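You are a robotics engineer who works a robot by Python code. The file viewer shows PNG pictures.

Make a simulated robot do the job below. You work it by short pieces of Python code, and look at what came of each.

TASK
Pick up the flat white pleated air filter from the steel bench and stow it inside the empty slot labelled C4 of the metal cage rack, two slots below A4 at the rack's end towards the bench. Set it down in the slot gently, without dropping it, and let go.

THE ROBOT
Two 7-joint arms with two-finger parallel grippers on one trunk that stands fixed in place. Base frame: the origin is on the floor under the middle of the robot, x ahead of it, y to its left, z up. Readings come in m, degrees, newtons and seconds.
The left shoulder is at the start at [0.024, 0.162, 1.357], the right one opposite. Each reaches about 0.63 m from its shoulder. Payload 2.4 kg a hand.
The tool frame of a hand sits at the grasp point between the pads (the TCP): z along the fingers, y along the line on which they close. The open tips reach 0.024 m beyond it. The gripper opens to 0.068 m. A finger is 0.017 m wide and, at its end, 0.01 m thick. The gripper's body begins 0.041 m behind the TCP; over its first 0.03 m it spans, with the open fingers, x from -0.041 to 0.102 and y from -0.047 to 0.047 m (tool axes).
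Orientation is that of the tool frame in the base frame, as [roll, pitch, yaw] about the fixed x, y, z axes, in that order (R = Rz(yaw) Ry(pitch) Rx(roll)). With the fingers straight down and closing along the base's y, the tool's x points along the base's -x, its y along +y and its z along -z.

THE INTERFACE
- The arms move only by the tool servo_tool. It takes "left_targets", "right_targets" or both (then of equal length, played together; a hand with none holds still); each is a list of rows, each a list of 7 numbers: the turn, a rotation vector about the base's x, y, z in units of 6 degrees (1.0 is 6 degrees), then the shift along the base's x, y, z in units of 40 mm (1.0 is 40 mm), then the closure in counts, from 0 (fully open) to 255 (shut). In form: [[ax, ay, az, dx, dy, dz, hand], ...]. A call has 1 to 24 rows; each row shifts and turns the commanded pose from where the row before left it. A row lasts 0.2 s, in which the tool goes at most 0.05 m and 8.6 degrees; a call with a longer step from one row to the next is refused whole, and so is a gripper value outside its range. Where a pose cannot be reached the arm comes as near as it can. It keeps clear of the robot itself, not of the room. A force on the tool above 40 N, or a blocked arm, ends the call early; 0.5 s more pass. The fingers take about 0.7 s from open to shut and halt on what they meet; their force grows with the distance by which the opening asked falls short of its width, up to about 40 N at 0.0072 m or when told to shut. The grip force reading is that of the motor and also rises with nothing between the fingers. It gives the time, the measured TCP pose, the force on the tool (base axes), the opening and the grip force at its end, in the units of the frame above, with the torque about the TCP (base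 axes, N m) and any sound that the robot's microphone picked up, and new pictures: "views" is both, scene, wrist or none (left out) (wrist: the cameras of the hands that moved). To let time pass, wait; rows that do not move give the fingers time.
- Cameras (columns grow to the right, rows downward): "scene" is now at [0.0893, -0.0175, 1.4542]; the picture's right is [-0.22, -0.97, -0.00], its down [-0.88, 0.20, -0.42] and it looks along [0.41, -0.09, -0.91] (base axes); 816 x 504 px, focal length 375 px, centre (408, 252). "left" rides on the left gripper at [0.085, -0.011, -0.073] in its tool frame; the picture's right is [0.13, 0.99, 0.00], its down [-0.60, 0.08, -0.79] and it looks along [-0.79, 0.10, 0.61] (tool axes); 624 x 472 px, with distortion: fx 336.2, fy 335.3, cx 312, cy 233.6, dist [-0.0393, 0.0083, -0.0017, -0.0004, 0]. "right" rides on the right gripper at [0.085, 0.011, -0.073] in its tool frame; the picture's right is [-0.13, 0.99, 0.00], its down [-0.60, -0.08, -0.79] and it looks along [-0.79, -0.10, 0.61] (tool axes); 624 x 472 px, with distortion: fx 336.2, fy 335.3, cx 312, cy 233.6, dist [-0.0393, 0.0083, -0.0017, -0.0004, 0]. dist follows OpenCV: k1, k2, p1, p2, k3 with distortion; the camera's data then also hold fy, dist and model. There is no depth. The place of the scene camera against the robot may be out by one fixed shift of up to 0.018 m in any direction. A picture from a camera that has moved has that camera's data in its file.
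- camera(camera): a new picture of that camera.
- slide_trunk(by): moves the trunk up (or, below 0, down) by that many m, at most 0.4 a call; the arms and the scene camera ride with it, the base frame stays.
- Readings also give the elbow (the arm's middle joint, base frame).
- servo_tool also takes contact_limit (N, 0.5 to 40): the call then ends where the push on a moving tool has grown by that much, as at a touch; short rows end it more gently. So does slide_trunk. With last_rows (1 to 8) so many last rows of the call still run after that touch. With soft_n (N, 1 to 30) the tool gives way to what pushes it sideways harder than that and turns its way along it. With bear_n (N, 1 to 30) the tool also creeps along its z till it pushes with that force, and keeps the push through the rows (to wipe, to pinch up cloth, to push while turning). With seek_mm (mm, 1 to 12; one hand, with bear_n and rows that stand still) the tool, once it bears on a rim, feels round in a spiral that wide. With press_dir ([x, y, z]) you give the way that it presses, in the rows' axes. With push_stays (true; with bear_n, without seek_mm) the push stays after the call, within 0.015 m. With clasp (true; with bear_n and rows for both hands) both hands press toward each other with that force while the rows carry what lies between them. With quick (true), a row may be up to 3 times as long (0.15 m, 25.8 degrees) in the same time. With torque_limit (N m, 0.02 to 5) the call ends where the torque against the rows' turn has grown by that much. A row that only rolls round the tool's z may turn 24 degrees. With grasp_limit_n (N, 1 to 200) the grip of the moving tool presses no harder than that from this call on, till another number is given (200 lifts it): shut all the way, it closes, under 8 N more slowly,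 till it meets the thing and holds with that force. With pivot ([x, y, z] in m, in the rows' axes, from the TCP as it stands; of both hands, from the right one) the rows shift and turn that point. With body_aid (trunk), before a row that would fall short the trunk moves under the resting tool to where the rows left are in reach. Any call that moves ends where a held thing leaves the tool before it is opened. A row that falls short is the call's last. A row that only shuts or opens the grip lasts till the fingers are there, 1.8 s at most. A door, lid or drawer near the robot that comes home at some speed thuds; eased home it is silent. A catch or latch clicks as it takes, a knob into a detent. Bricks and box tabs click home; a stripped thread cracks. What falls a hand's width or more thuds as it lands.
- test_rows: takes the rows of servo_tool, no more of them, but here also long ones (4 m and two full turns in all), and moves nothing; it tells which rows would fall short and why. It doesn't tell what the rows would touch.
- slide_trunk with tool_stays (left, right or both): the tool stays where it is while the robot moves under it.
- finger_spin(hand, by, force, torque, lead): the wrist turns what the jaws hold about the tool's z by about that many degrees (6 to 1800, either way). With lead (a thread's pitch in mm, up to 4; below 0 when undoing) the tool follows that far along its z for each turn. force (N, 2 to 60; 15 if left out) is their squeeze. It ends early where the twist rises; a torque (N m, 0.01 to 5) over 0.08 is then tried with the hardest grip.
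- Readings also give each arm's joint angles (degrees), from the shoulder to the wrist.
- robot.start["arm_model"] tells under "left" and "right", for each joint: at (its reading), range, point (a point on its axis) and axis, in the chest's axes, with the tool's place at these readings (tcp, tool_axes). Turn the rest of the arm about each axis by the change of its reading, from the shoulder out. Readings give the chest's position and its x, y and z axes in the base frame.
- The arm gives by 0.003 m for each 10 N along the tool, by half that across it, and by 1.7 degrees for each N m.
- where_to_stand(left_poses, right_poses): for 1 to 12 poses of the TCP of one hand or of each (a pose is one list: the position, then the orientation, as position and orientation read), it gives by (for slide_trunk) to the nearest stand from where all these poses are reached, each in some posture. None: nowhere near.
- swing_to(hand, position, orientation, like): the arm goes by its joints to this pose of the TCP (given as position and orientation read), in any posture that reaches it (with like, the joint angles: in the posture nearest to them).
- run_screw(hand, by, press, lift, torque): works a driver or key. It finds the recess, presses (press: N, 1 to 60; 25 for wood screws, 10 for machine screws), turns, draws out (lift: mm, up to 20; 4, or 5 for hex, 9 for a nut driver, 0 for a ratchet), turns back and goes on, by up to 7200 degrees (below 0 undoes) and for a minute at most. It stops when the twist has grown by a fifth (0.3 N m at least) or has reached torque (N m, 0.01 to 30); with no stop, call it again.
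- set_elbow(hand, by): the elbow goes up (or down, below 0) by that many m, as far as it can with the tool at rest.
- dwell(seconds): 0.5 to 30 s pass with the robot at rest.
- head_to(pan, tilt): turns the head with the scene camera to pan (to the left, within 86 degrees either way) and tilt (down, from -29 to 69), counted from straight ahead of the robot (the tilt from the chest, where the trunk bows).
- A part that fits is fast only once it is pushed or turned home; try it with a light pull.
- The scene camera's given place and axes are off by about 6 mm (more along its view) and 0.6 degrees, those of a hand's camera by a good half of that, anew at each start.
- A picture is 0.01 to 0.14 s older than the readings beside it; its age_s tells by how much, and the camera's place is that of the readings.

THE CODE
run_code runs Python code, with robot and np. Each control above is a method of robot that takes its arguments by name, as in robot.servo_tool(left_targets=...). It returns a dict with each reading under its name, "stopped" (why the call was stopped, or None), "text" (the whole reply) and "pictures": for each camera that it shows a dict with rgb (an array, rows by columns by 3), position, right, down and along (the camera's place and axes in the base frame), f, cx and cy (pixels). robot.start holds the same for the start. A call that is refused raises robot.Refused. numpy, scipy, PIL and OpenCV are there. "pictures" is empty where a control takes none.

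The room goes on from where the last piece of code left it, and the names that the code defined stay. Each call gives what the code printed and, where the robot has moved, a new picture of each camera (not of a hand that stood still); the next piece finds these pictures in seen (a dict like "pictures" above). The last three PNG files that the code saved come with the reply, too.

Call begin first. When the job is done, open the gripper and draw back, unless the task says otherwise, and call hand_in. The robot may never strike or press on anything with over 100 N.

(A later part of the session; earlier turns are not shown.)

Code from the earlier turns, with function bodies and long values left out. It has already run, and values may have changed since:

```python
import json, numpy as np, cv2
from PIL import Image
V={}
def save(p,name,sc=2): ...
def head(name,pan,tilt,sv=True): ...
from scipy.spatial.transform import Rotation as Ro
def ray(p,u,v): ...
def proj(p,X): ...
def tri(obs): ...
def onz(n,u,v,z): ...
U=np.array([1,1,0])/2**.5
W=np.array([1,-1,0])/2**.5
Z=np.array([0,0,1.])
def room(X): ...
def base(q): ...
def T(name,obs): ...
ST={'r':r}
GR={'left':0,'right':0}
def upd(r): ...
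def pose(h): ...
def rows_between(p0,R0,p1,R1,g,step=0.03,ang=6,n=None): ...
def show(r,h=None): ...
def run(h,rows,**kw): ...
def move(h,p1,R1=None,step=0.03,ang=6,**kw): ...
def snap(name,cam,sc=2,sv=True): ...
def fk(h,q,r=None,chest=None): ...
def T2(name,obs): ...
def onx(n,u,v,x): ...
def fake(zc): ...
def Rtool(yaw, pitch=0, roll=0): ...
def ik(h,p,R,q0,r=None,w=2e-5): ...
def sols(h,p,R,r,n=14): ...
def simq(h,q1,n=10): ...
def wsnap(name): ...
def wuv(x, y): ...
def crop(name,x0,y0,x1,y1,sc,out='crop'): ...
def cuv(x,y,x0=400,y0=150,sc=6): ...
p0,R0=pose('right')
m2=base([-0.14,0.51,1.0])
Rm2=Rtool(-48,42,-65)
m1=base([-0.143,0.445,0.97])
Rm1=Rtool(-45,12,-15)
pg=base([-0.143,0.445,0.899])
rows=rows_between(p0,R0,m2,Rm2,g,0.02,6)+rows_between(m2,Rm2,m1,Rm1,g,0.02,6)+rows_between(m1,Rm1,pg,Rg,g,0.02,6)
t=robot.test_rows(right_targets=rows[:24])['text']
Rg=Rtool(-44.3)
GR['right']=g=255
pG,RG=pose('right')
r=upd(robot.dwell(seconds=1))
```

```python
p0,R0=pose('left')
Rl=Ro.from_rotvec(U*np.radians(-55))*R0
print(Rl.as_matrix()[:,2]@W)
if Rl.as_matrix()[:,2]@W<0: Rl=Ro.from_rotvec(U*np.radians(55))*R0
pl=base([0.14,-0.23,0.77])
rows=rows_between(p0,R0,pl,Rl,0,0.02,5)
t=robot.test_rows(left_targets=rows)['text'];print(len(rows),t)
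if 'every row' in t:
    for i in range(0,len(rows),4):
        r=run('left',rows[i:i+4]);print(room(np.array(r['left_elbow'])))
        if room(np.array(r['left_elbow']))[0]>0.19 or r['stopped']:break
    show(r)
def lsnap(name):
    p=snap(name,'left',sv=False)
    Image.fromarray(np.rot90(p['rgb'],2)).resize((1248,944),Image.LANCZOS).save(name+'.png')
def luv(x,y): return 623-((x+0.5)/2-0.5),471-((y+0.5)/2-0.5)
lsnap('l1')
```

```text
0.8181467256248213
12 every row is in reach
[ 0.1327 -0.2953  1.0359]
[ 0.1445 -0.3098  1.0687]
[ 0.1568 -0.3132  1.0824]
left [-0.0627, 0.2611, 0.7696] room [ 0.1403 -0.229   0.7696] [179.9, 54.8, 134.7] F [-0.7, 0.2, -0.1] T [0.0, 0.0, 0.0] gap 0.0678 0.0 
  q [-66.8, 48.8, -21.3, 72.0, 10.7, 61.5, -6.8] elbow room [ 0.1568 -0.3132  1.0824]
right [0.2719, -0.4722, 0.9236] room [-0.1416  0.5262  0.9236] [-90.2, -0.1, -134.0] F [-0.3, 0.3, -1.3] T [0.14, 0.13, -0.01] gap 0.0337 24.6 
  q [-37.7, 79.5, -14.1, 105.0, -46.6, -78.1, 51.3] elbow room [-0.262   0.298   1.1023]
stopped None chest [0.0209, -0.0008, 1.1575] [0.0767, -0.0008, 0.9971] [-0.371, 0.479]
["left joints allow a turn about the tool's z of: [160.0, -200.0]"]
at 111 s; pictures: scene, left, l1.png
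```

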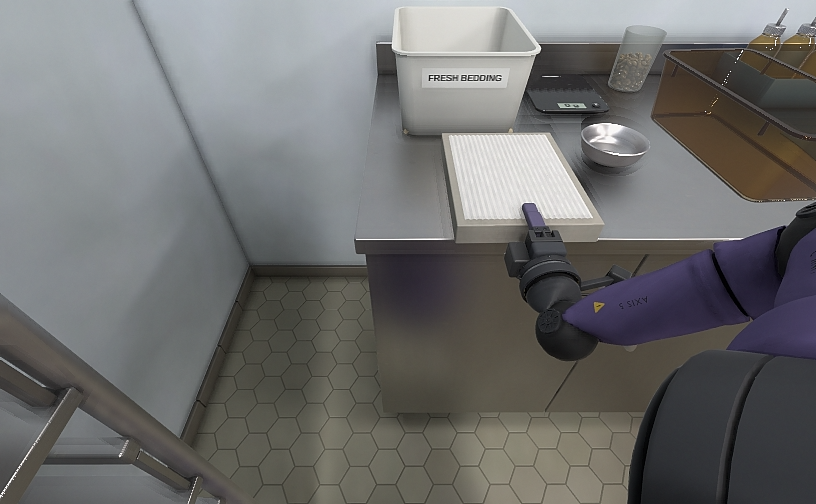

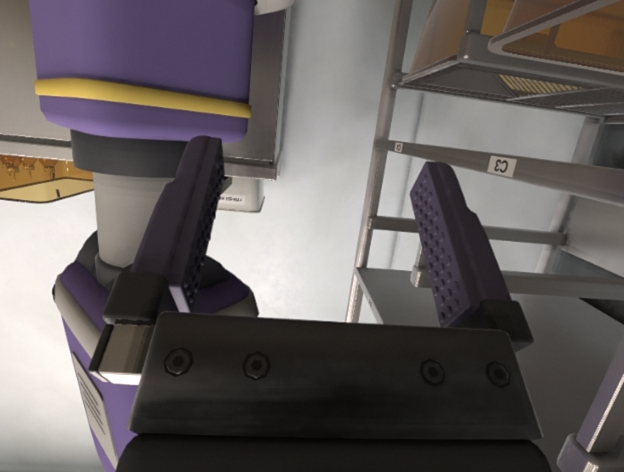

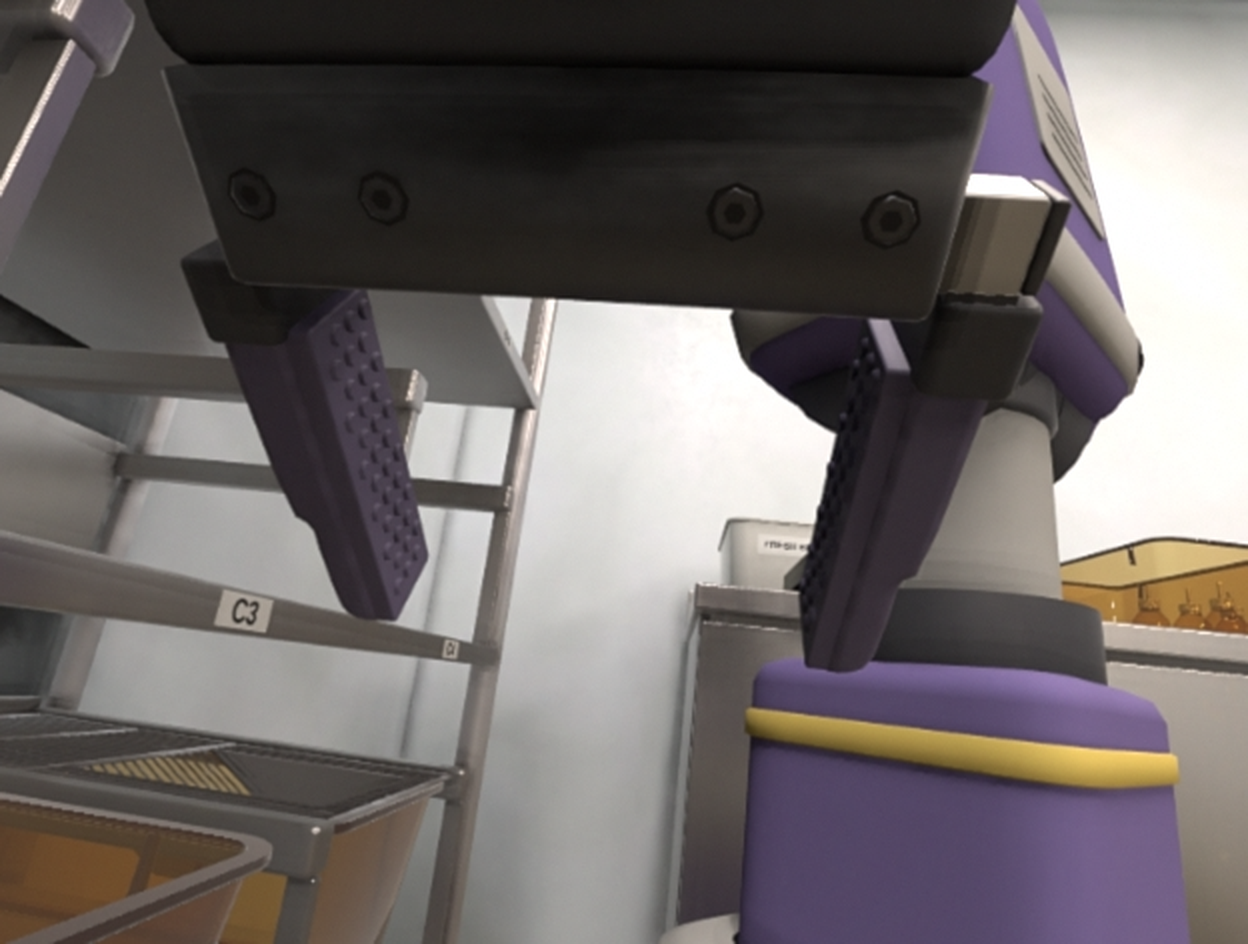

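```python
def oncol(x,y):
    o,d=ray(V['l1'],*luv(x,y)); n=np.array([o[0],o[1],0]);n/=np.linalg.norm(n)
    X=o+d*(-(o@n)/(d@n)); s_=np.array([-n[1],n[0],0]); return np.round([X@s_,X[2]],3)
for nm,uv in dict(cylR=(1058,590),cylRtop=(1052,430),ringR=(1103,610),ringRb=(1106,675),purR=(1166,725),purL=(755,675),chestL=(732,315),chestL2=(750,370),chestL3=(815,425),chestR=(1140,370),chestR2=(1090,440),chestR3=(1055,482)).items(): print(nm,oncol(*uv))
T('C4 lab',[('s6',413,356),('s7',405,331),('r4',609,371),('l1',*luv(450,650))])
T('C corner',[('s6',489,325.5),('s7',504.5,293.5),('l1',*luv(497,645))])
T('C div rail',[('s6',315.5,341),('s7',256.5,294),('l1',*luv(420,376))])
# planar model in room coords (u,v); th = heading turned from +u towards -v
L0,L1,HW=-0.012,0.257,0.103
def frame(th): t=np.radians(th);return np.array([np.cos(t),-np.sin(t)]),np.array([np.sin(t),np.cos(t)])
def dbox(P,s_,a0,a1,b0,b1):
    h,rt=frame(s_[2]);d=np.atleast_2d(P)-s_[:2];a=d@h;b=d@rt
    da=np.maximum(a0-a,a-a1);db=np.maximum(b0-b,b-b1)
    return np.where((da<0)&(db<0),np.maximum(da,db),np.hypot(np.maximum(da,0),np.maximum(db,0))).min()
DIV=np.array([[0.293,0.001],[0.293,0.010],[0.309,0.001],[0.309,0.010]])
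RP=np.array([[0.292,0.241],[0.309,0.241],[0.29,0.26],[0.29,0.275],[0.305,0.283]])
def clear(s_):
    s_=np.array(s_,float)
    return np.array([dbox(DIV,s_,L0,L1,-HW,HW),dbox(RP,s_,L0,L1,-HW,HW),dbox([0,0],s_,L0,L1,-HW,HW)-0.058,dbox([0,0],s_,-0.21,-0.04,-0.05,0.05)-0.058])
for u in np.arange(0.02,0.27,0.02):
    best=max(((min(clear([u,v,th])*[1,1,0.6,1]),v,th) for v in np.arange(0.11,0.30,0.003) for th in range(0,34,2)))
    print(round(u,3),np.round(best,3),clear([u,best[1],best[2]]))
```

```text
cylR [0.046 0.803]
cylRtop [0.049 0.882]
ringR [0.063 0.794]
ringRb [0.062 0.766]
purR [0.081 0.747]
purL [-0.095  0.753]
chestL [-0.12   0.973]
chestL2 [-0.106  0.932]
chestL3 [-0.066  0.893]
chestR [0.089 0.911]
chestR2 [0.065 0.876]
chestR3 [0.049 0.855]
C4 lab [0.2923 0.1128 0.7488] room [0.2864 0.1269 0.7488] [[0.8, 0.9], [1.0, 1.3], [-4.0, -0.4], [1.5, -1.2]]
C corner [0.3842 0.0226 0.7617] room [0.2876 0.2557 0.7617] [[0.3, 0.9], [0.3, -0.2], [0.7, 0.2]]
C div rail [0.2121 0.2033 0.9021] room [0.2938 0.0062 0.9021] [[0.8, -0.1], [2.1, 2.8], [2.0, 2.1]]
0.02 [ 0.035  0.248 32.   ] [0.1006 0.0352 0.0599 0.1724]
0.04 [ 0.035  0.236 32.   ] [0.0773 0.0348 0.0603 0.1578]
0.06 [ 0.035  0.221 32.   ] [0.0524 0.0369 0.0582 0.1418]
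0.08 [ 0.031  0.215 32.   ] [0.0323 0.0314 0.0637 0.1368]
0.1 [ 0.017  0.218 32.   ] [0.0169 0.0182 0.0769 0.1427]
0.12 [0.012 0.125 0.   ] [0.012  0.013  0.0522 0.017 ]
0.14 [0.012 0.131 2.   ] [0.012  0.0122 0.0696 0.0278]
0.16 [0.012 0.125 0.   ] [0.012  0.013  0.0916 0.017 ]
0.18 [0.012 0.125 0.   ] [0.012  0.013  0.1114 0.017 ]
0.2 [0.012 0.125 0.   ] [0.012  0.013  0.1313 0.017 ]
0.22 [0.012 0.125 0.   ] [0.012  0.013  0.1512 0.0177]
0.24 [0.012 0.125 0.   ] [0.012  0.013  0.1711 0.0228]
0.26 [0.012 0.125 0.   ] [0.012  0.013  0.191  0.0321]
at 111 s; pictures: none, as the robot has not moved
```

```python
def P(u,v,z,th,pitch=0,roll=0): return base([u,v,z]),Rtool(45+th,pitch,roll)
def path(h,wps,step=0.015,ang=4):
    p0,R0=pose(h);rows=[]
    for p,R in wps:
        rows+=rows_between(p0,R0,p,R,GR[h],step,ang);p0,R0=p,R
    return rows
def ttest(rows):
    # merge rows pairwise if too many
    k=int(np.ceil(len(rows)/24));out=[]
    for i in range(0,len(rows),k):
        ch=np.array(rows[i:i+k]);R=Ro.identity()
        for c in ch:R=Ro.from_rotvec(c[:3]*6,degrees=True)*R
        out.append(list(map(float,np.r_[R.as_rotvec(degrees=True)/6,ch[:,3:6].sum(0),ch[-1,6]])))
    t=robot.test_rows(right_targets=out)['text'];print(len(rows),k,t);return 'every row' in t
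w1=[P(-0.135,0.51,0.965,-89),P(-0.05,0.40,0.965,-50),P(-0.035,0.36,0.96,-15)]
w2=[P(-0.035,0.34,0.82,-5),P(-0.02,0.29,0.82,10),P(0.02,0.235,0.82,20),P(0.055,0.19,0.82,15),P(0.10,0.161,0.82,10),P(0.16,0.138,0.82,5),P(0.22,0.126,0.81,0),P(0.255,0.126,0.78,0)]
for s_ in [(-0.035,0.36,-15),(-0.035,0.34,-5),(-0.02,0.29,10),(0.02,0.235,20),(0.055,0.19,15),(0.10,0.161,10),(0.16,0.138,5),(0.22,0.126,0)]: print(s_,clear(s_))
ok=ttest(path('right',w1)); ttest(path('right',w1+w2))
if ok:
    r=run('right',path('right',w1));show(r,'right')
    r=upd(head('s17',-15,60))
```

```text
(-0.035, 0.36, -15) [0.32   0.0722 0.2002 0.2488]
(-0.035, 0.34, -5) [0.2576 0.06   0.1808 0.2372]
(-0.02, 0.29, 10) [0.1549 0.0509 0.1211 0.1989]
(0.02, 0.235, 20) [ 0.078  -0.0035  0.0667  0.1467]
(0.055, 0.19, 15) [0.0216 0.0076 0.0368 0.0941]
(0.1, 0.161, 10) [0.0094 0.0091 0.0355 0.0679]
(0.16, 0.138, 5) [0.0115 0.0111 0.0858 0.0434]
(0.22, 0.126, 0) [0.013  0.012  0.1513 0.0187]
22 1 every row is in reach
63 3 every row is in reach
right [0.2281, -0.2779, 0.9614] room [-0.0352  0.3578  0.9614] [-89.9, -0.1, -60.2] F [-0.3, -0.3, -1.5] T [-0.09, 0.19, -0.01] gap 0.0337 24.1 
  q [-50.9, 108.8, -35.8, 117.1, -104.7, -88.1, 73.3] elbow room [-0.2066  0.3509  1.1806]
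stopped None chest [0.0187, -0.0013, 1.1615] [0.0747, -0.0004, 0.9972] [-0.371, 0.479]
["right joints allow a turn about the tool's z of: [100.0, -250.0]"]
s17 {'position': array([ 0.1118, -0.0209,  1.2654]), 'right': array([-0.2595, -0.9657, -0.0002]), 'down': array([-0.8366,  0.2249, -0.4996]), 'along': array([ 0.4825, -0.1295, -0.8663]), 'f': 374.6, 'cx': 408.0, 'cy': 252.0, 'age_s': 0.024}
at 118 s; pictures: scene, right, s17.png
```

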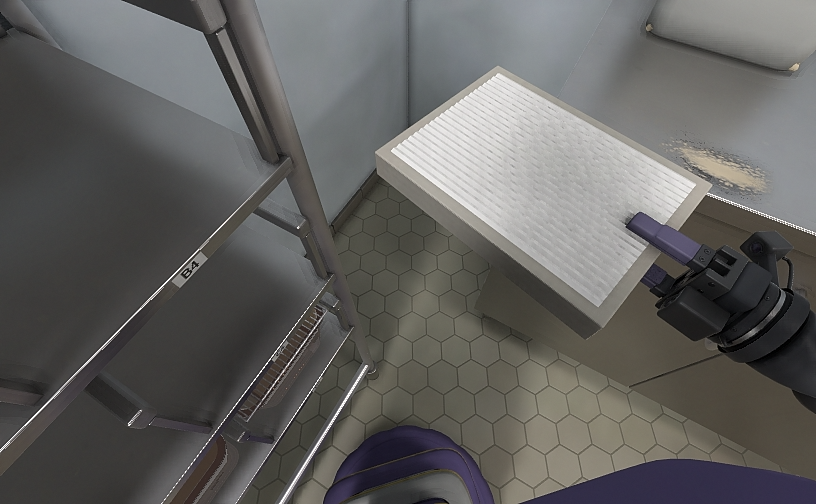

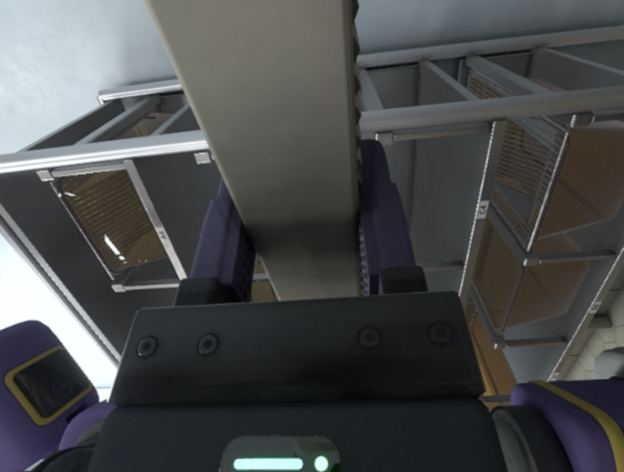

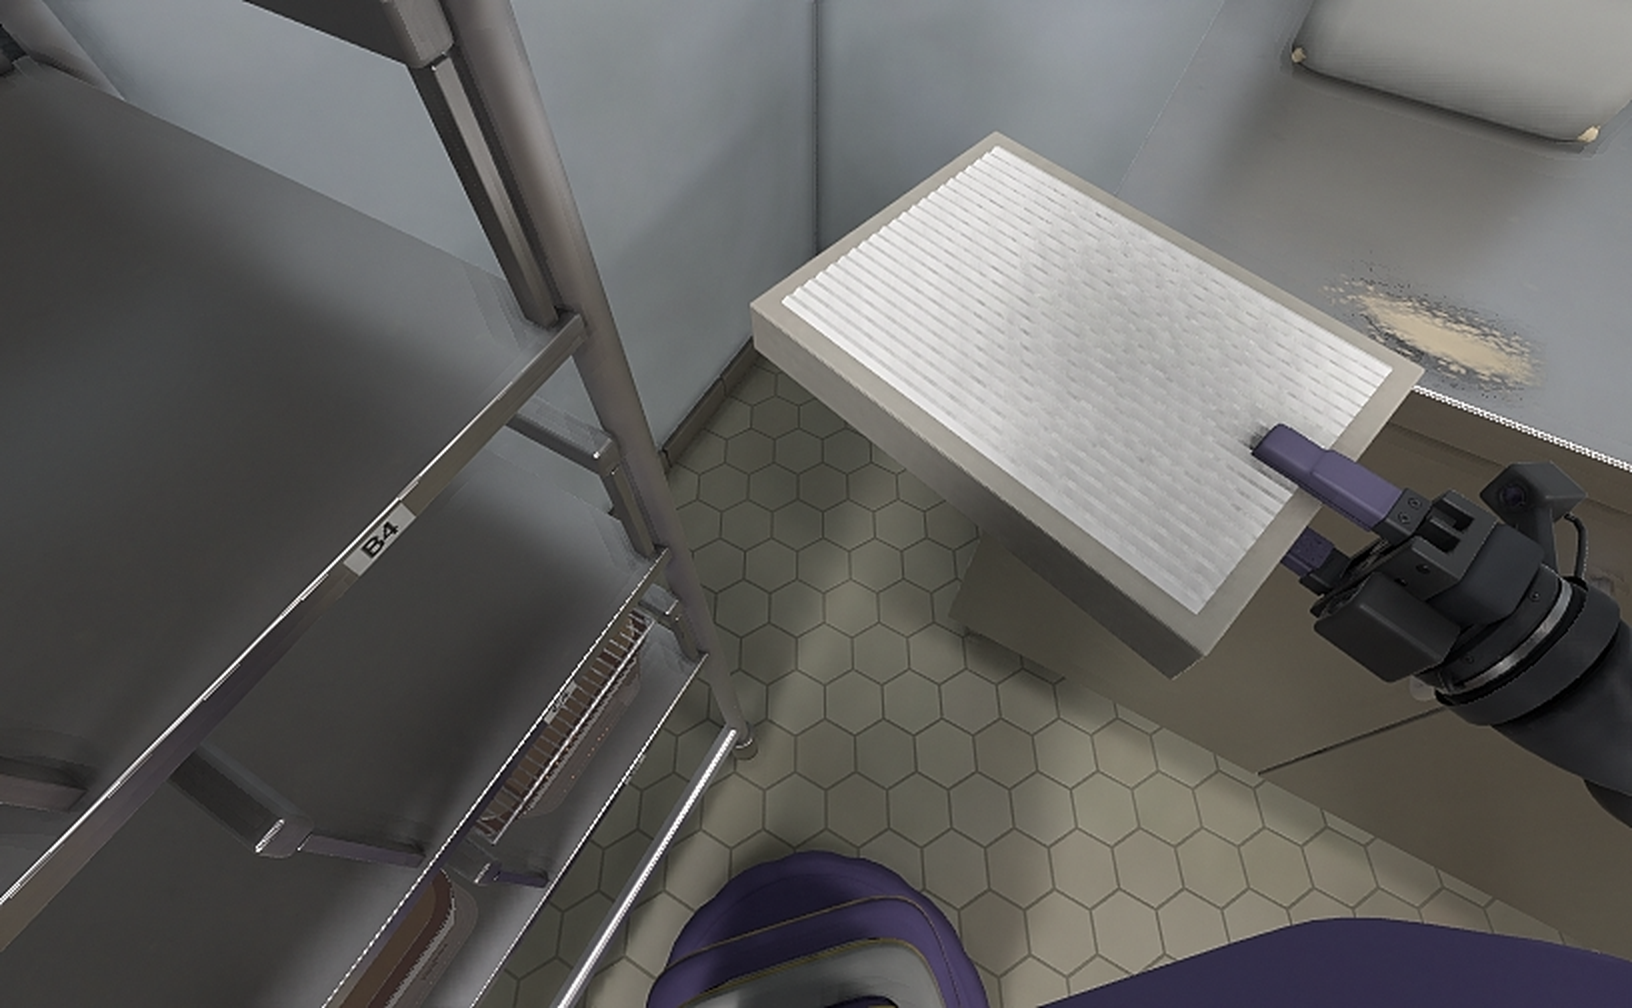

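```python
p0,R0=pose('right')
for nm,uv in dict(noseL=(751,304),noseR=(996,131),tailR=(1424,371),tailL=(1203,654)).items():
    X=onz('s17',uv[0]/2,uv[1]/2,p0[2]+0.0165);print(nm,R0.inv().apply(X-p0))
print('tip',R0.inv().apply(onz('s17',1268/2,436/2,p0[2]+0.026)-p0))
from scipy.optimize import minimize
N=16
init=np.array([[-0.035,0.34,-5],[-0.025,0.27,10],[0.01,0.215,18],[0.055,0.185,14],[0.10,0.161,10],[0.16,0.138,5],[0.22,0.1255,0]])
X0=np.array([np.interp(np.linspace(0,6,N),range(7),init[:,k]) for k in range(3)]).T
sc=np.array([1,1,0.004])
def full(x): return np.vstack([X0[0],x.reshape(-1,3)/sc,X0[-1]])
def cost(x):
    X=full(x);M=np.vstack([X,(X[1:]+X[:-1])/2]);c=np.array([clear(m) for m in M])
    c=c*[1,1,0.45,0.5]
    D=np.diff(X*sc,axis=0)
    return np.exp(-c/0.004).sum()+150*(D**2).sum()+1500*(np.diff(D,axis=0)**2).sum()
o=minimize(cost,(X0[1:-1]*sc).ravel(),method='L-BFGS-B',options=dict(maxiter=150))
XP=full(o.x)
for m in XP: print(m,clear(m))
```

```text
noseL [-0.1028 -0.0162  0.2541]
noseR [ 0.104  -0.0159  0.2553]
tailR [ 0.1022 -0.0163 -0.0134]
tailL [-0.1035 -0.0167 -0.0127]
tip [ 0.0021 -0.026   0.0217]
[-0.035  0.34  -5.   ] [0.2576 0.06   0.1808 0.2372]
[-0.0324  0.3168 -0.2022] [0.2157 0.0652 0.1559 0.2183]
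[-0.0292  0.2939  4.4324] [0.1775 0.0627 0.1298 0.1997]
[-0.0249  0.2716  8.7242] [0.1446 0.0538 0.1037 0.1813]
[-0.0187  0.2502 12.4578] [0.1182 0.0391 0.0793 0.163 ]
[-0.0097  0.2304 15.3586] [0.0978 0.0247 0.0586 0.1443]
[ 0.0032  0.2126 17.0644] [0.0797 0.0139 0.0432 0.1254]
[ 0.0213  0.1979 17.0695] [0.0579 0.0177 0.0344 0.1069]
[ 0.0434  0.1857 15.3138] [0.0302 0.016  0.0295 0.0902]
[ 0.0682  0.1741 12.3572] [0.0092 0.0102 0.0255 0.0771]
[0.0939 0.161  9.57  ] [0.0101 0.0089 0.0313 0.0663]
[0.1192 0.149  7.2787] [0.0109 0.0101 0.048  0.0549]
[0.1445 0.1402 5.3583] [0.0113 0.0111 0.0709 0.0451]
[0.1697 0.1341 3.6878] [0.0119 0.0115 0.0964 0.0367]
[0.1948 0.1296 1.9874] [0.0126 0.0117 0.1233 0.0283]
[0.22   0.1255 0.    ] [0.0125 0.0125 0.1512 0.0182]
at 118 s; pictures: none, as the robot has not moved
```

```python
ZI=0.825
wa=[P(-0.035,0.34,0.94,-5),P(-0.035,0.34,ZI,-5)]
wb=[P(m[0],m[1],ZI,m[2]) for m in XP[1:]]
ok=ttest(path('right',wa+wb))
if ok:
    r=run('right',path('right',wa,step=0.012));show(r,'right')
    if not r['stopped']:
        r=run('right',path('right',wb[:4],step=0.012),contact_limit=3);show(r,'right')
    r=upd(head('s18',5,66)); lsnap('l2')
```

```text
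41 2 every row is in reach
right [0.2153, -0.2649, 0.8225] room [-0.0351  0.3396  0.8225] [-89.9, 0.3, -49.6] F [0.1, -0.6, -1.2] T [-0.12, 0.1, -0.01] gap 0.0337 23.8 
  q [-18.7, 60.1, -39.6, 73.6, -154.8, -69.2, 104.2] elbow room [-0.252   0.2612  1.028 ]
stopped None chest [0.0188, -0.0, 1.1614] [0.075, -0.0003, 0.9972] [-0.375, 0.474]
["right joints allow a turn about the tool's z of: [70.0, -280.0]"]
right [0.1638, -0.1904, 0.8254] room [-0.0188  0.2505  0.8254] [-90.1, -0.3, -32.7] F [-0.1, 0.0, -1.5] T [-0.18, 0.09, 0.01] gap 0.0337 24.0 
  q [-11.2, 64.6, -59.7, 84.6, -159.1, -67.3, 94.2] elbow room [-0.249   0.2727  1.0386]
stopped None chest [0.0186, -0.0003, 1.1631] [0.0744, -0.0001, 0.9972] [-0.375, 0.474]
["right joints allow a turn about the tool's z of: [80.0, -270.0]"]
s18 {'position': array([0.1043, 0.0061, 1.2575]), 'right': array([ 0.0875, -0.9962, -0.0001]), 'down': array([-0.9097, -0.0799, -0.4075]), 'along': array([ 0.4059,  0.0357, -0.9132]), 'f': 374.6, 'cx': 408.0, 'cy': 252.0, 'age_s': 0.036}
at 127 s; pictures: scene, right, s18.png, l2.png
```

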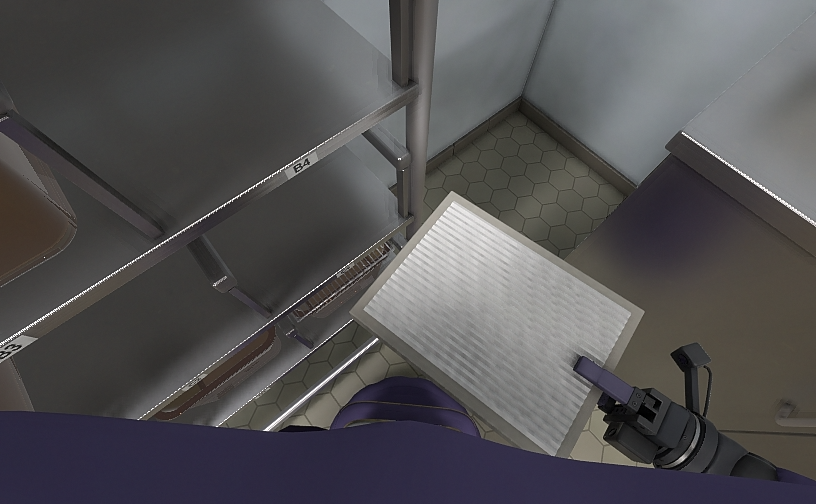

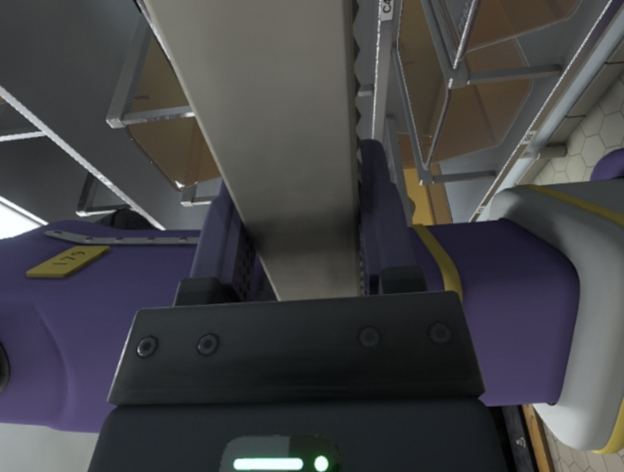

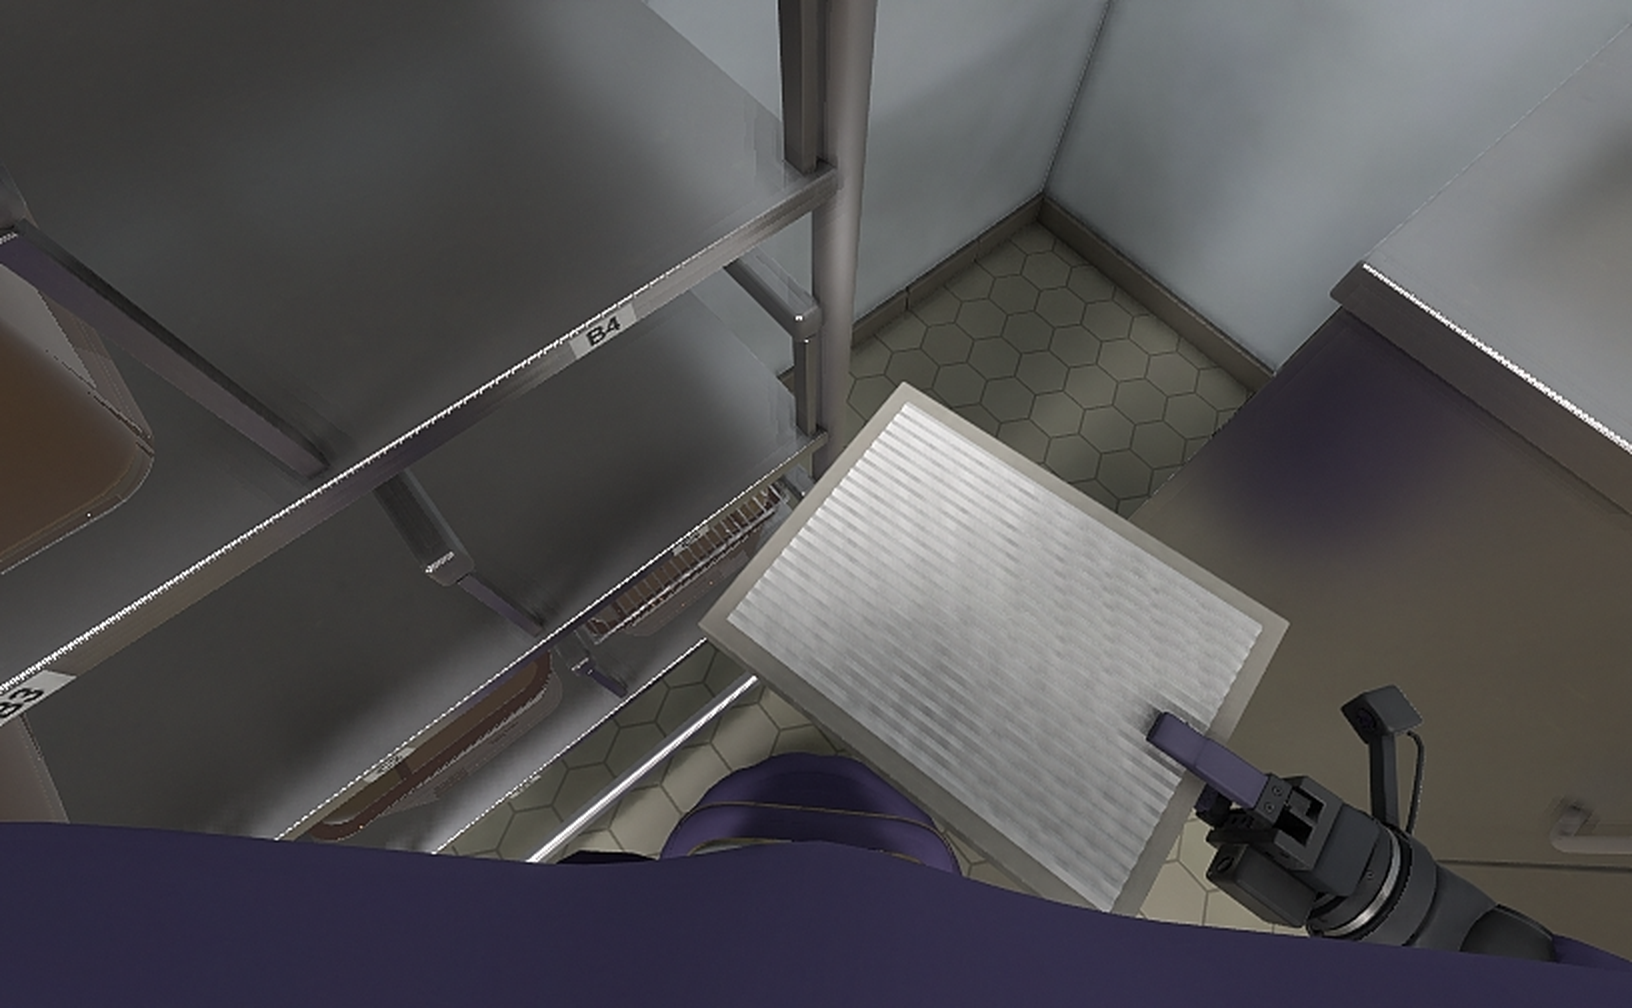

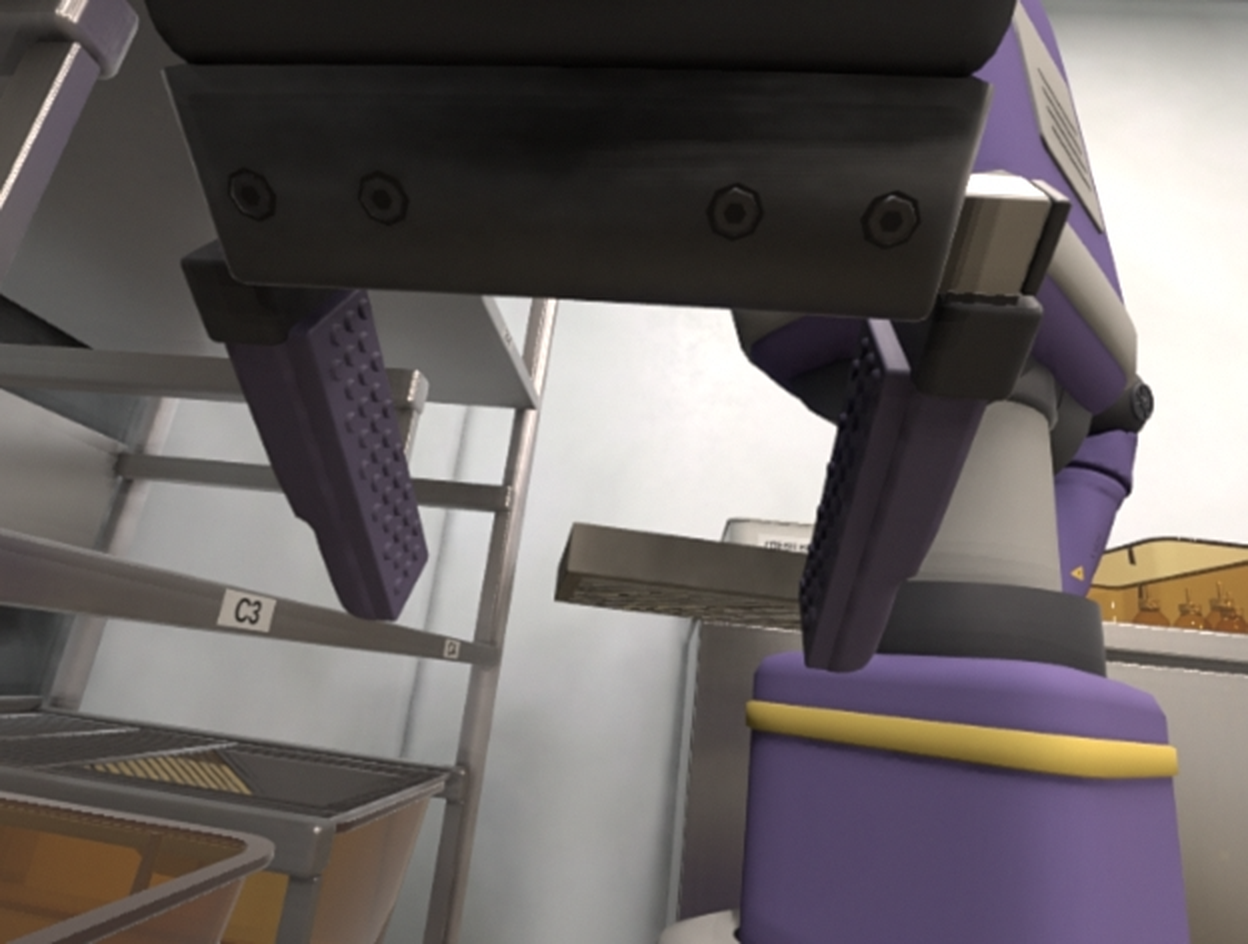

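```python
def overlay(name,out='ov',box=(200,130,680,480),sc=3):
    p=V[name];x0,y0,x1,y1=box
    im=np.array(Image.fromarray(p['rgb'][y0:y1,x0:x1]).resize(((x1-x0)*sc,(y1-y0)*sc),Image.BICUBIC))
    im=np.clip(255*(im/255.)**0.7,0,255).astype(np.uint8).copy()
    def px(X): q=proj(p,X);return (int(round((q[0]-x0+0.5)*sc-0.5)),int(round((q[1]-y0+0.5)*sc-0.5)))
    p0,R0=pose('right')
    for a,b in[(-HW,L0),(-HW,L1),(HW,L1),(HW,L0)]: cv2.circle(im,px(p0+R0.apply([a,-0.0165,b])),3,(255,0,0),1)
    for q in list(DIV)+list(RP[:2]):
        for z in(0.761,p0[2]+0.0165): cv2.circle(im,px(base([q[0],q[1],z])),2,(0,255,0) if z<0.77 else (255,255,0),1)
    Image.fromarray(im).save(out+'.png')
overlay('s18')
p0,R0=pose('right')
for nm,uv in dict(noseL=(699,624),noseR=(904,382),tailR=(1290,623)).items():
    X=onz('s18',uv[0]/2,uv[1]/2,p0[2]+0.0165);print(nm,R0.inv().apply(X-p0))
q=np.array(ST['r']['right_joint angles'])
for p,R in wb[4:]:
    q,e=ik('right',p,R,q);print(np.round(q),round(e,4),room(fk('right',q)[2][3]))
ttest(path('right',wb[4:],step=0.03))
```

```text
noseL [-0.109  -0.0175  0.2535]
noseR [ 0.095  -0.0164  0.2546]
tailR [ 0.0965 -0.016  -0.0113]
[  -9.   63.  -61.   86. -162.  -65.   95.] 0.0 [-0.2458  0.2683  1.0339]
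[  -7.   62.  -64.   89. -162.  -61.   93.] 0.0 [-0.2419  0.2687  1.0297]
[  -6.   60.  -65.   92. -162.  -56.   91.] 0.0 [-0.2382  0.2653  1.0224]
[  -7.   57.  -64.   95. -160.  -51.   88.] 0.0 [-0.234   0.2579  1.0118]
[  -8.   52.  -62.   97. -158.  -45.   85.] 0.0 [-0.2285  0.246   0.9983]
[  -9.   46.  -60.   98. -156.  -39.   80.] 0.0 [-0.2207  0.2302  0.983 ]
[  -9.   40.  -59.   98. -155.  -34.   77.] 0.0 [-0.21    0.2135  0.9682]
[  -9.   35.  -57.   97. -154.  -30.   74.] 0.0 [-0.1962  0.1979  0.9551]
[  -8.   29.  -56.   95. -154.  -27.   72.] 0.0 [-0.1797  0.1839  0.9441]
[  -7.   23.  -55.   92. -153.  -25.   70.] 0.0 [-0.1612  0.1703  0.935 ]
[  -5.   17.  -53.   88. -153.  -23.   67.] 0.0 [-0.1408  0.1557  0.928 ]
11 1 every row is in reach
at 127 s; pictures: scene, ov.png
```

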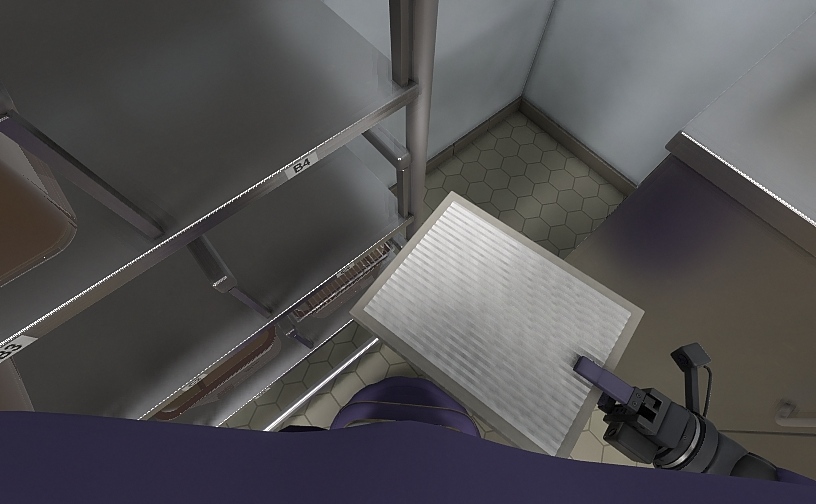

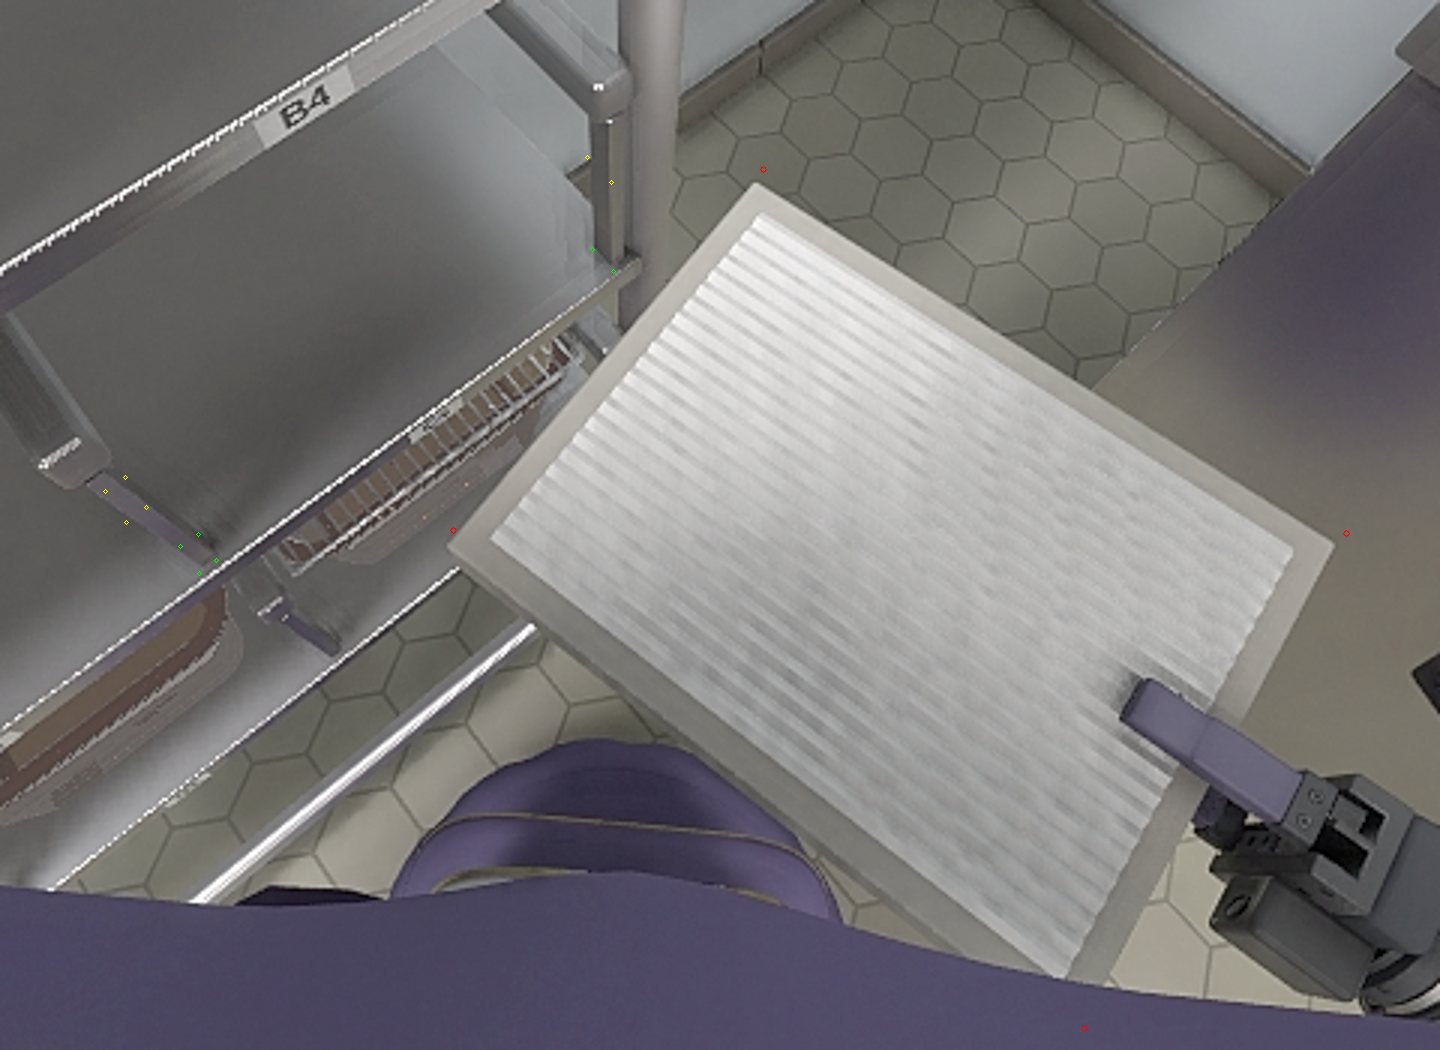

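```python
snap('r11','right',sv=False)
T('C4 wrist only',[('r4',609,371),('l1',*luv(450,650)),('r11',386,6)])
def onu(n,u,v,uu):
    o,d=ray(V[n],u,v);return room(o+d*(uu-o@U)/(d@U))
print(onu('r4',609,371,0.286),onu('r11',386,6,0.286),onu('r4',574,436,0.295))
print('tip',R0.inv().apply(onz('s18',*cuv(1135,700,200,130,3),p0[2]+0.024)-p0))
crop('r11',300,0,520,200,5)
im=np.array(Image.open('crop.png'));im=np.clip(255*(im/255.)**0.6,0,255).astype(np.uint8).copy()
for q in [(0.286,0.126,0.751),(0.294,0.001,0.761),(0.294,0.010,0.761),(0.308,0.010,0.761)]:
    a=proj(V['r11'],base(q));cv2.circle(im,(int((a[0]-300+.5)*5),int((a[1]+.5)*5)),4,(255,0,0),1)
Image.fromarray(im).save('crop.png')
```

```text
C4 wrist only [0.2925 0.1091 0.7513] room [0.284  0.1297 0.7513] [[-4.2, -0.4], [-1.2, 0.4], [3.7, -0.7]]
[0.286  0.1266 0.7448] [0.286  0.1282 0.7547] [0.295  0.0095 0.7539]
tip [-0.0038 -0.0241  0.0245]
at 127 s; pictures: crop.png
```

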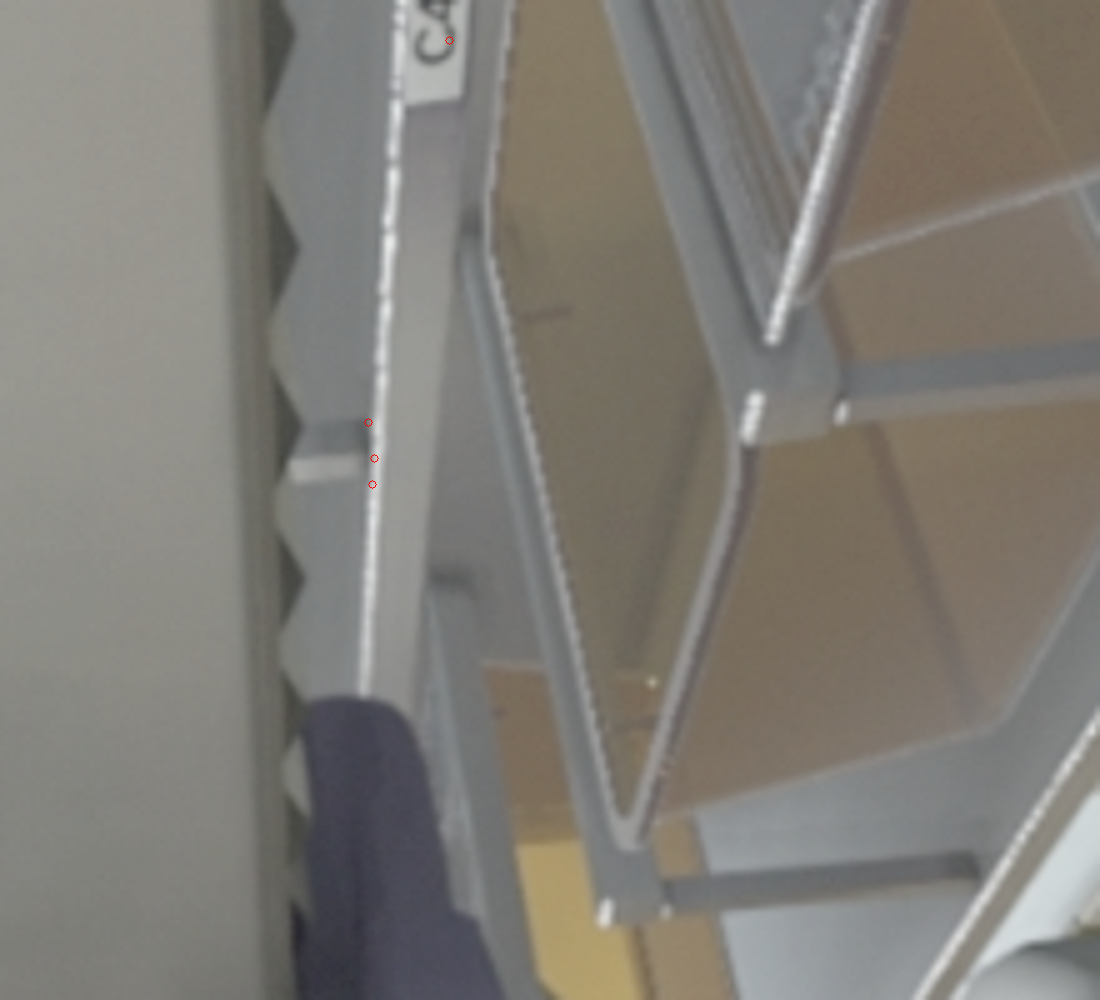

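```python
DV=0.004
wb=[P(m[0],m[1]+DV,ZI,m[2]) for m in XP]
rows=path('right',wb[5:9],step=0.007,ang=2)
if ttest(rows):
    r=run('right',rows,contact_limit=3);show(r,'right')
    snap('s19','scene',sv=False);overlay('s19',box=(150,120,630,470));lsnap('l3')
```

```text
15 1 every row is in reach
right [0.1639, -0.1037, 0.8269] room [0.0426 0.1892 0.8269] [-90.2, 0.2, -29.9] F [-0.1, 0.0, -1.1] T [-0.1, 0.07, 0.03] gap 0.0337 23.8 
  q [-0.9, 59.0, -72.9, 95.9, -153.5, -52.1, 83.4] elbow room [-0.2278  0.2739  1.0178]
stopped None chest [0.0187, 0.0002, 1.1629] [0.0745, 0.0004, 0.9972] [-0.375, 0.474]
["right joints allow a turn about the tool's z of: [100.0, -260.0]"]
at 131 s; pictures: scene, right, ov.png, l3.png
```

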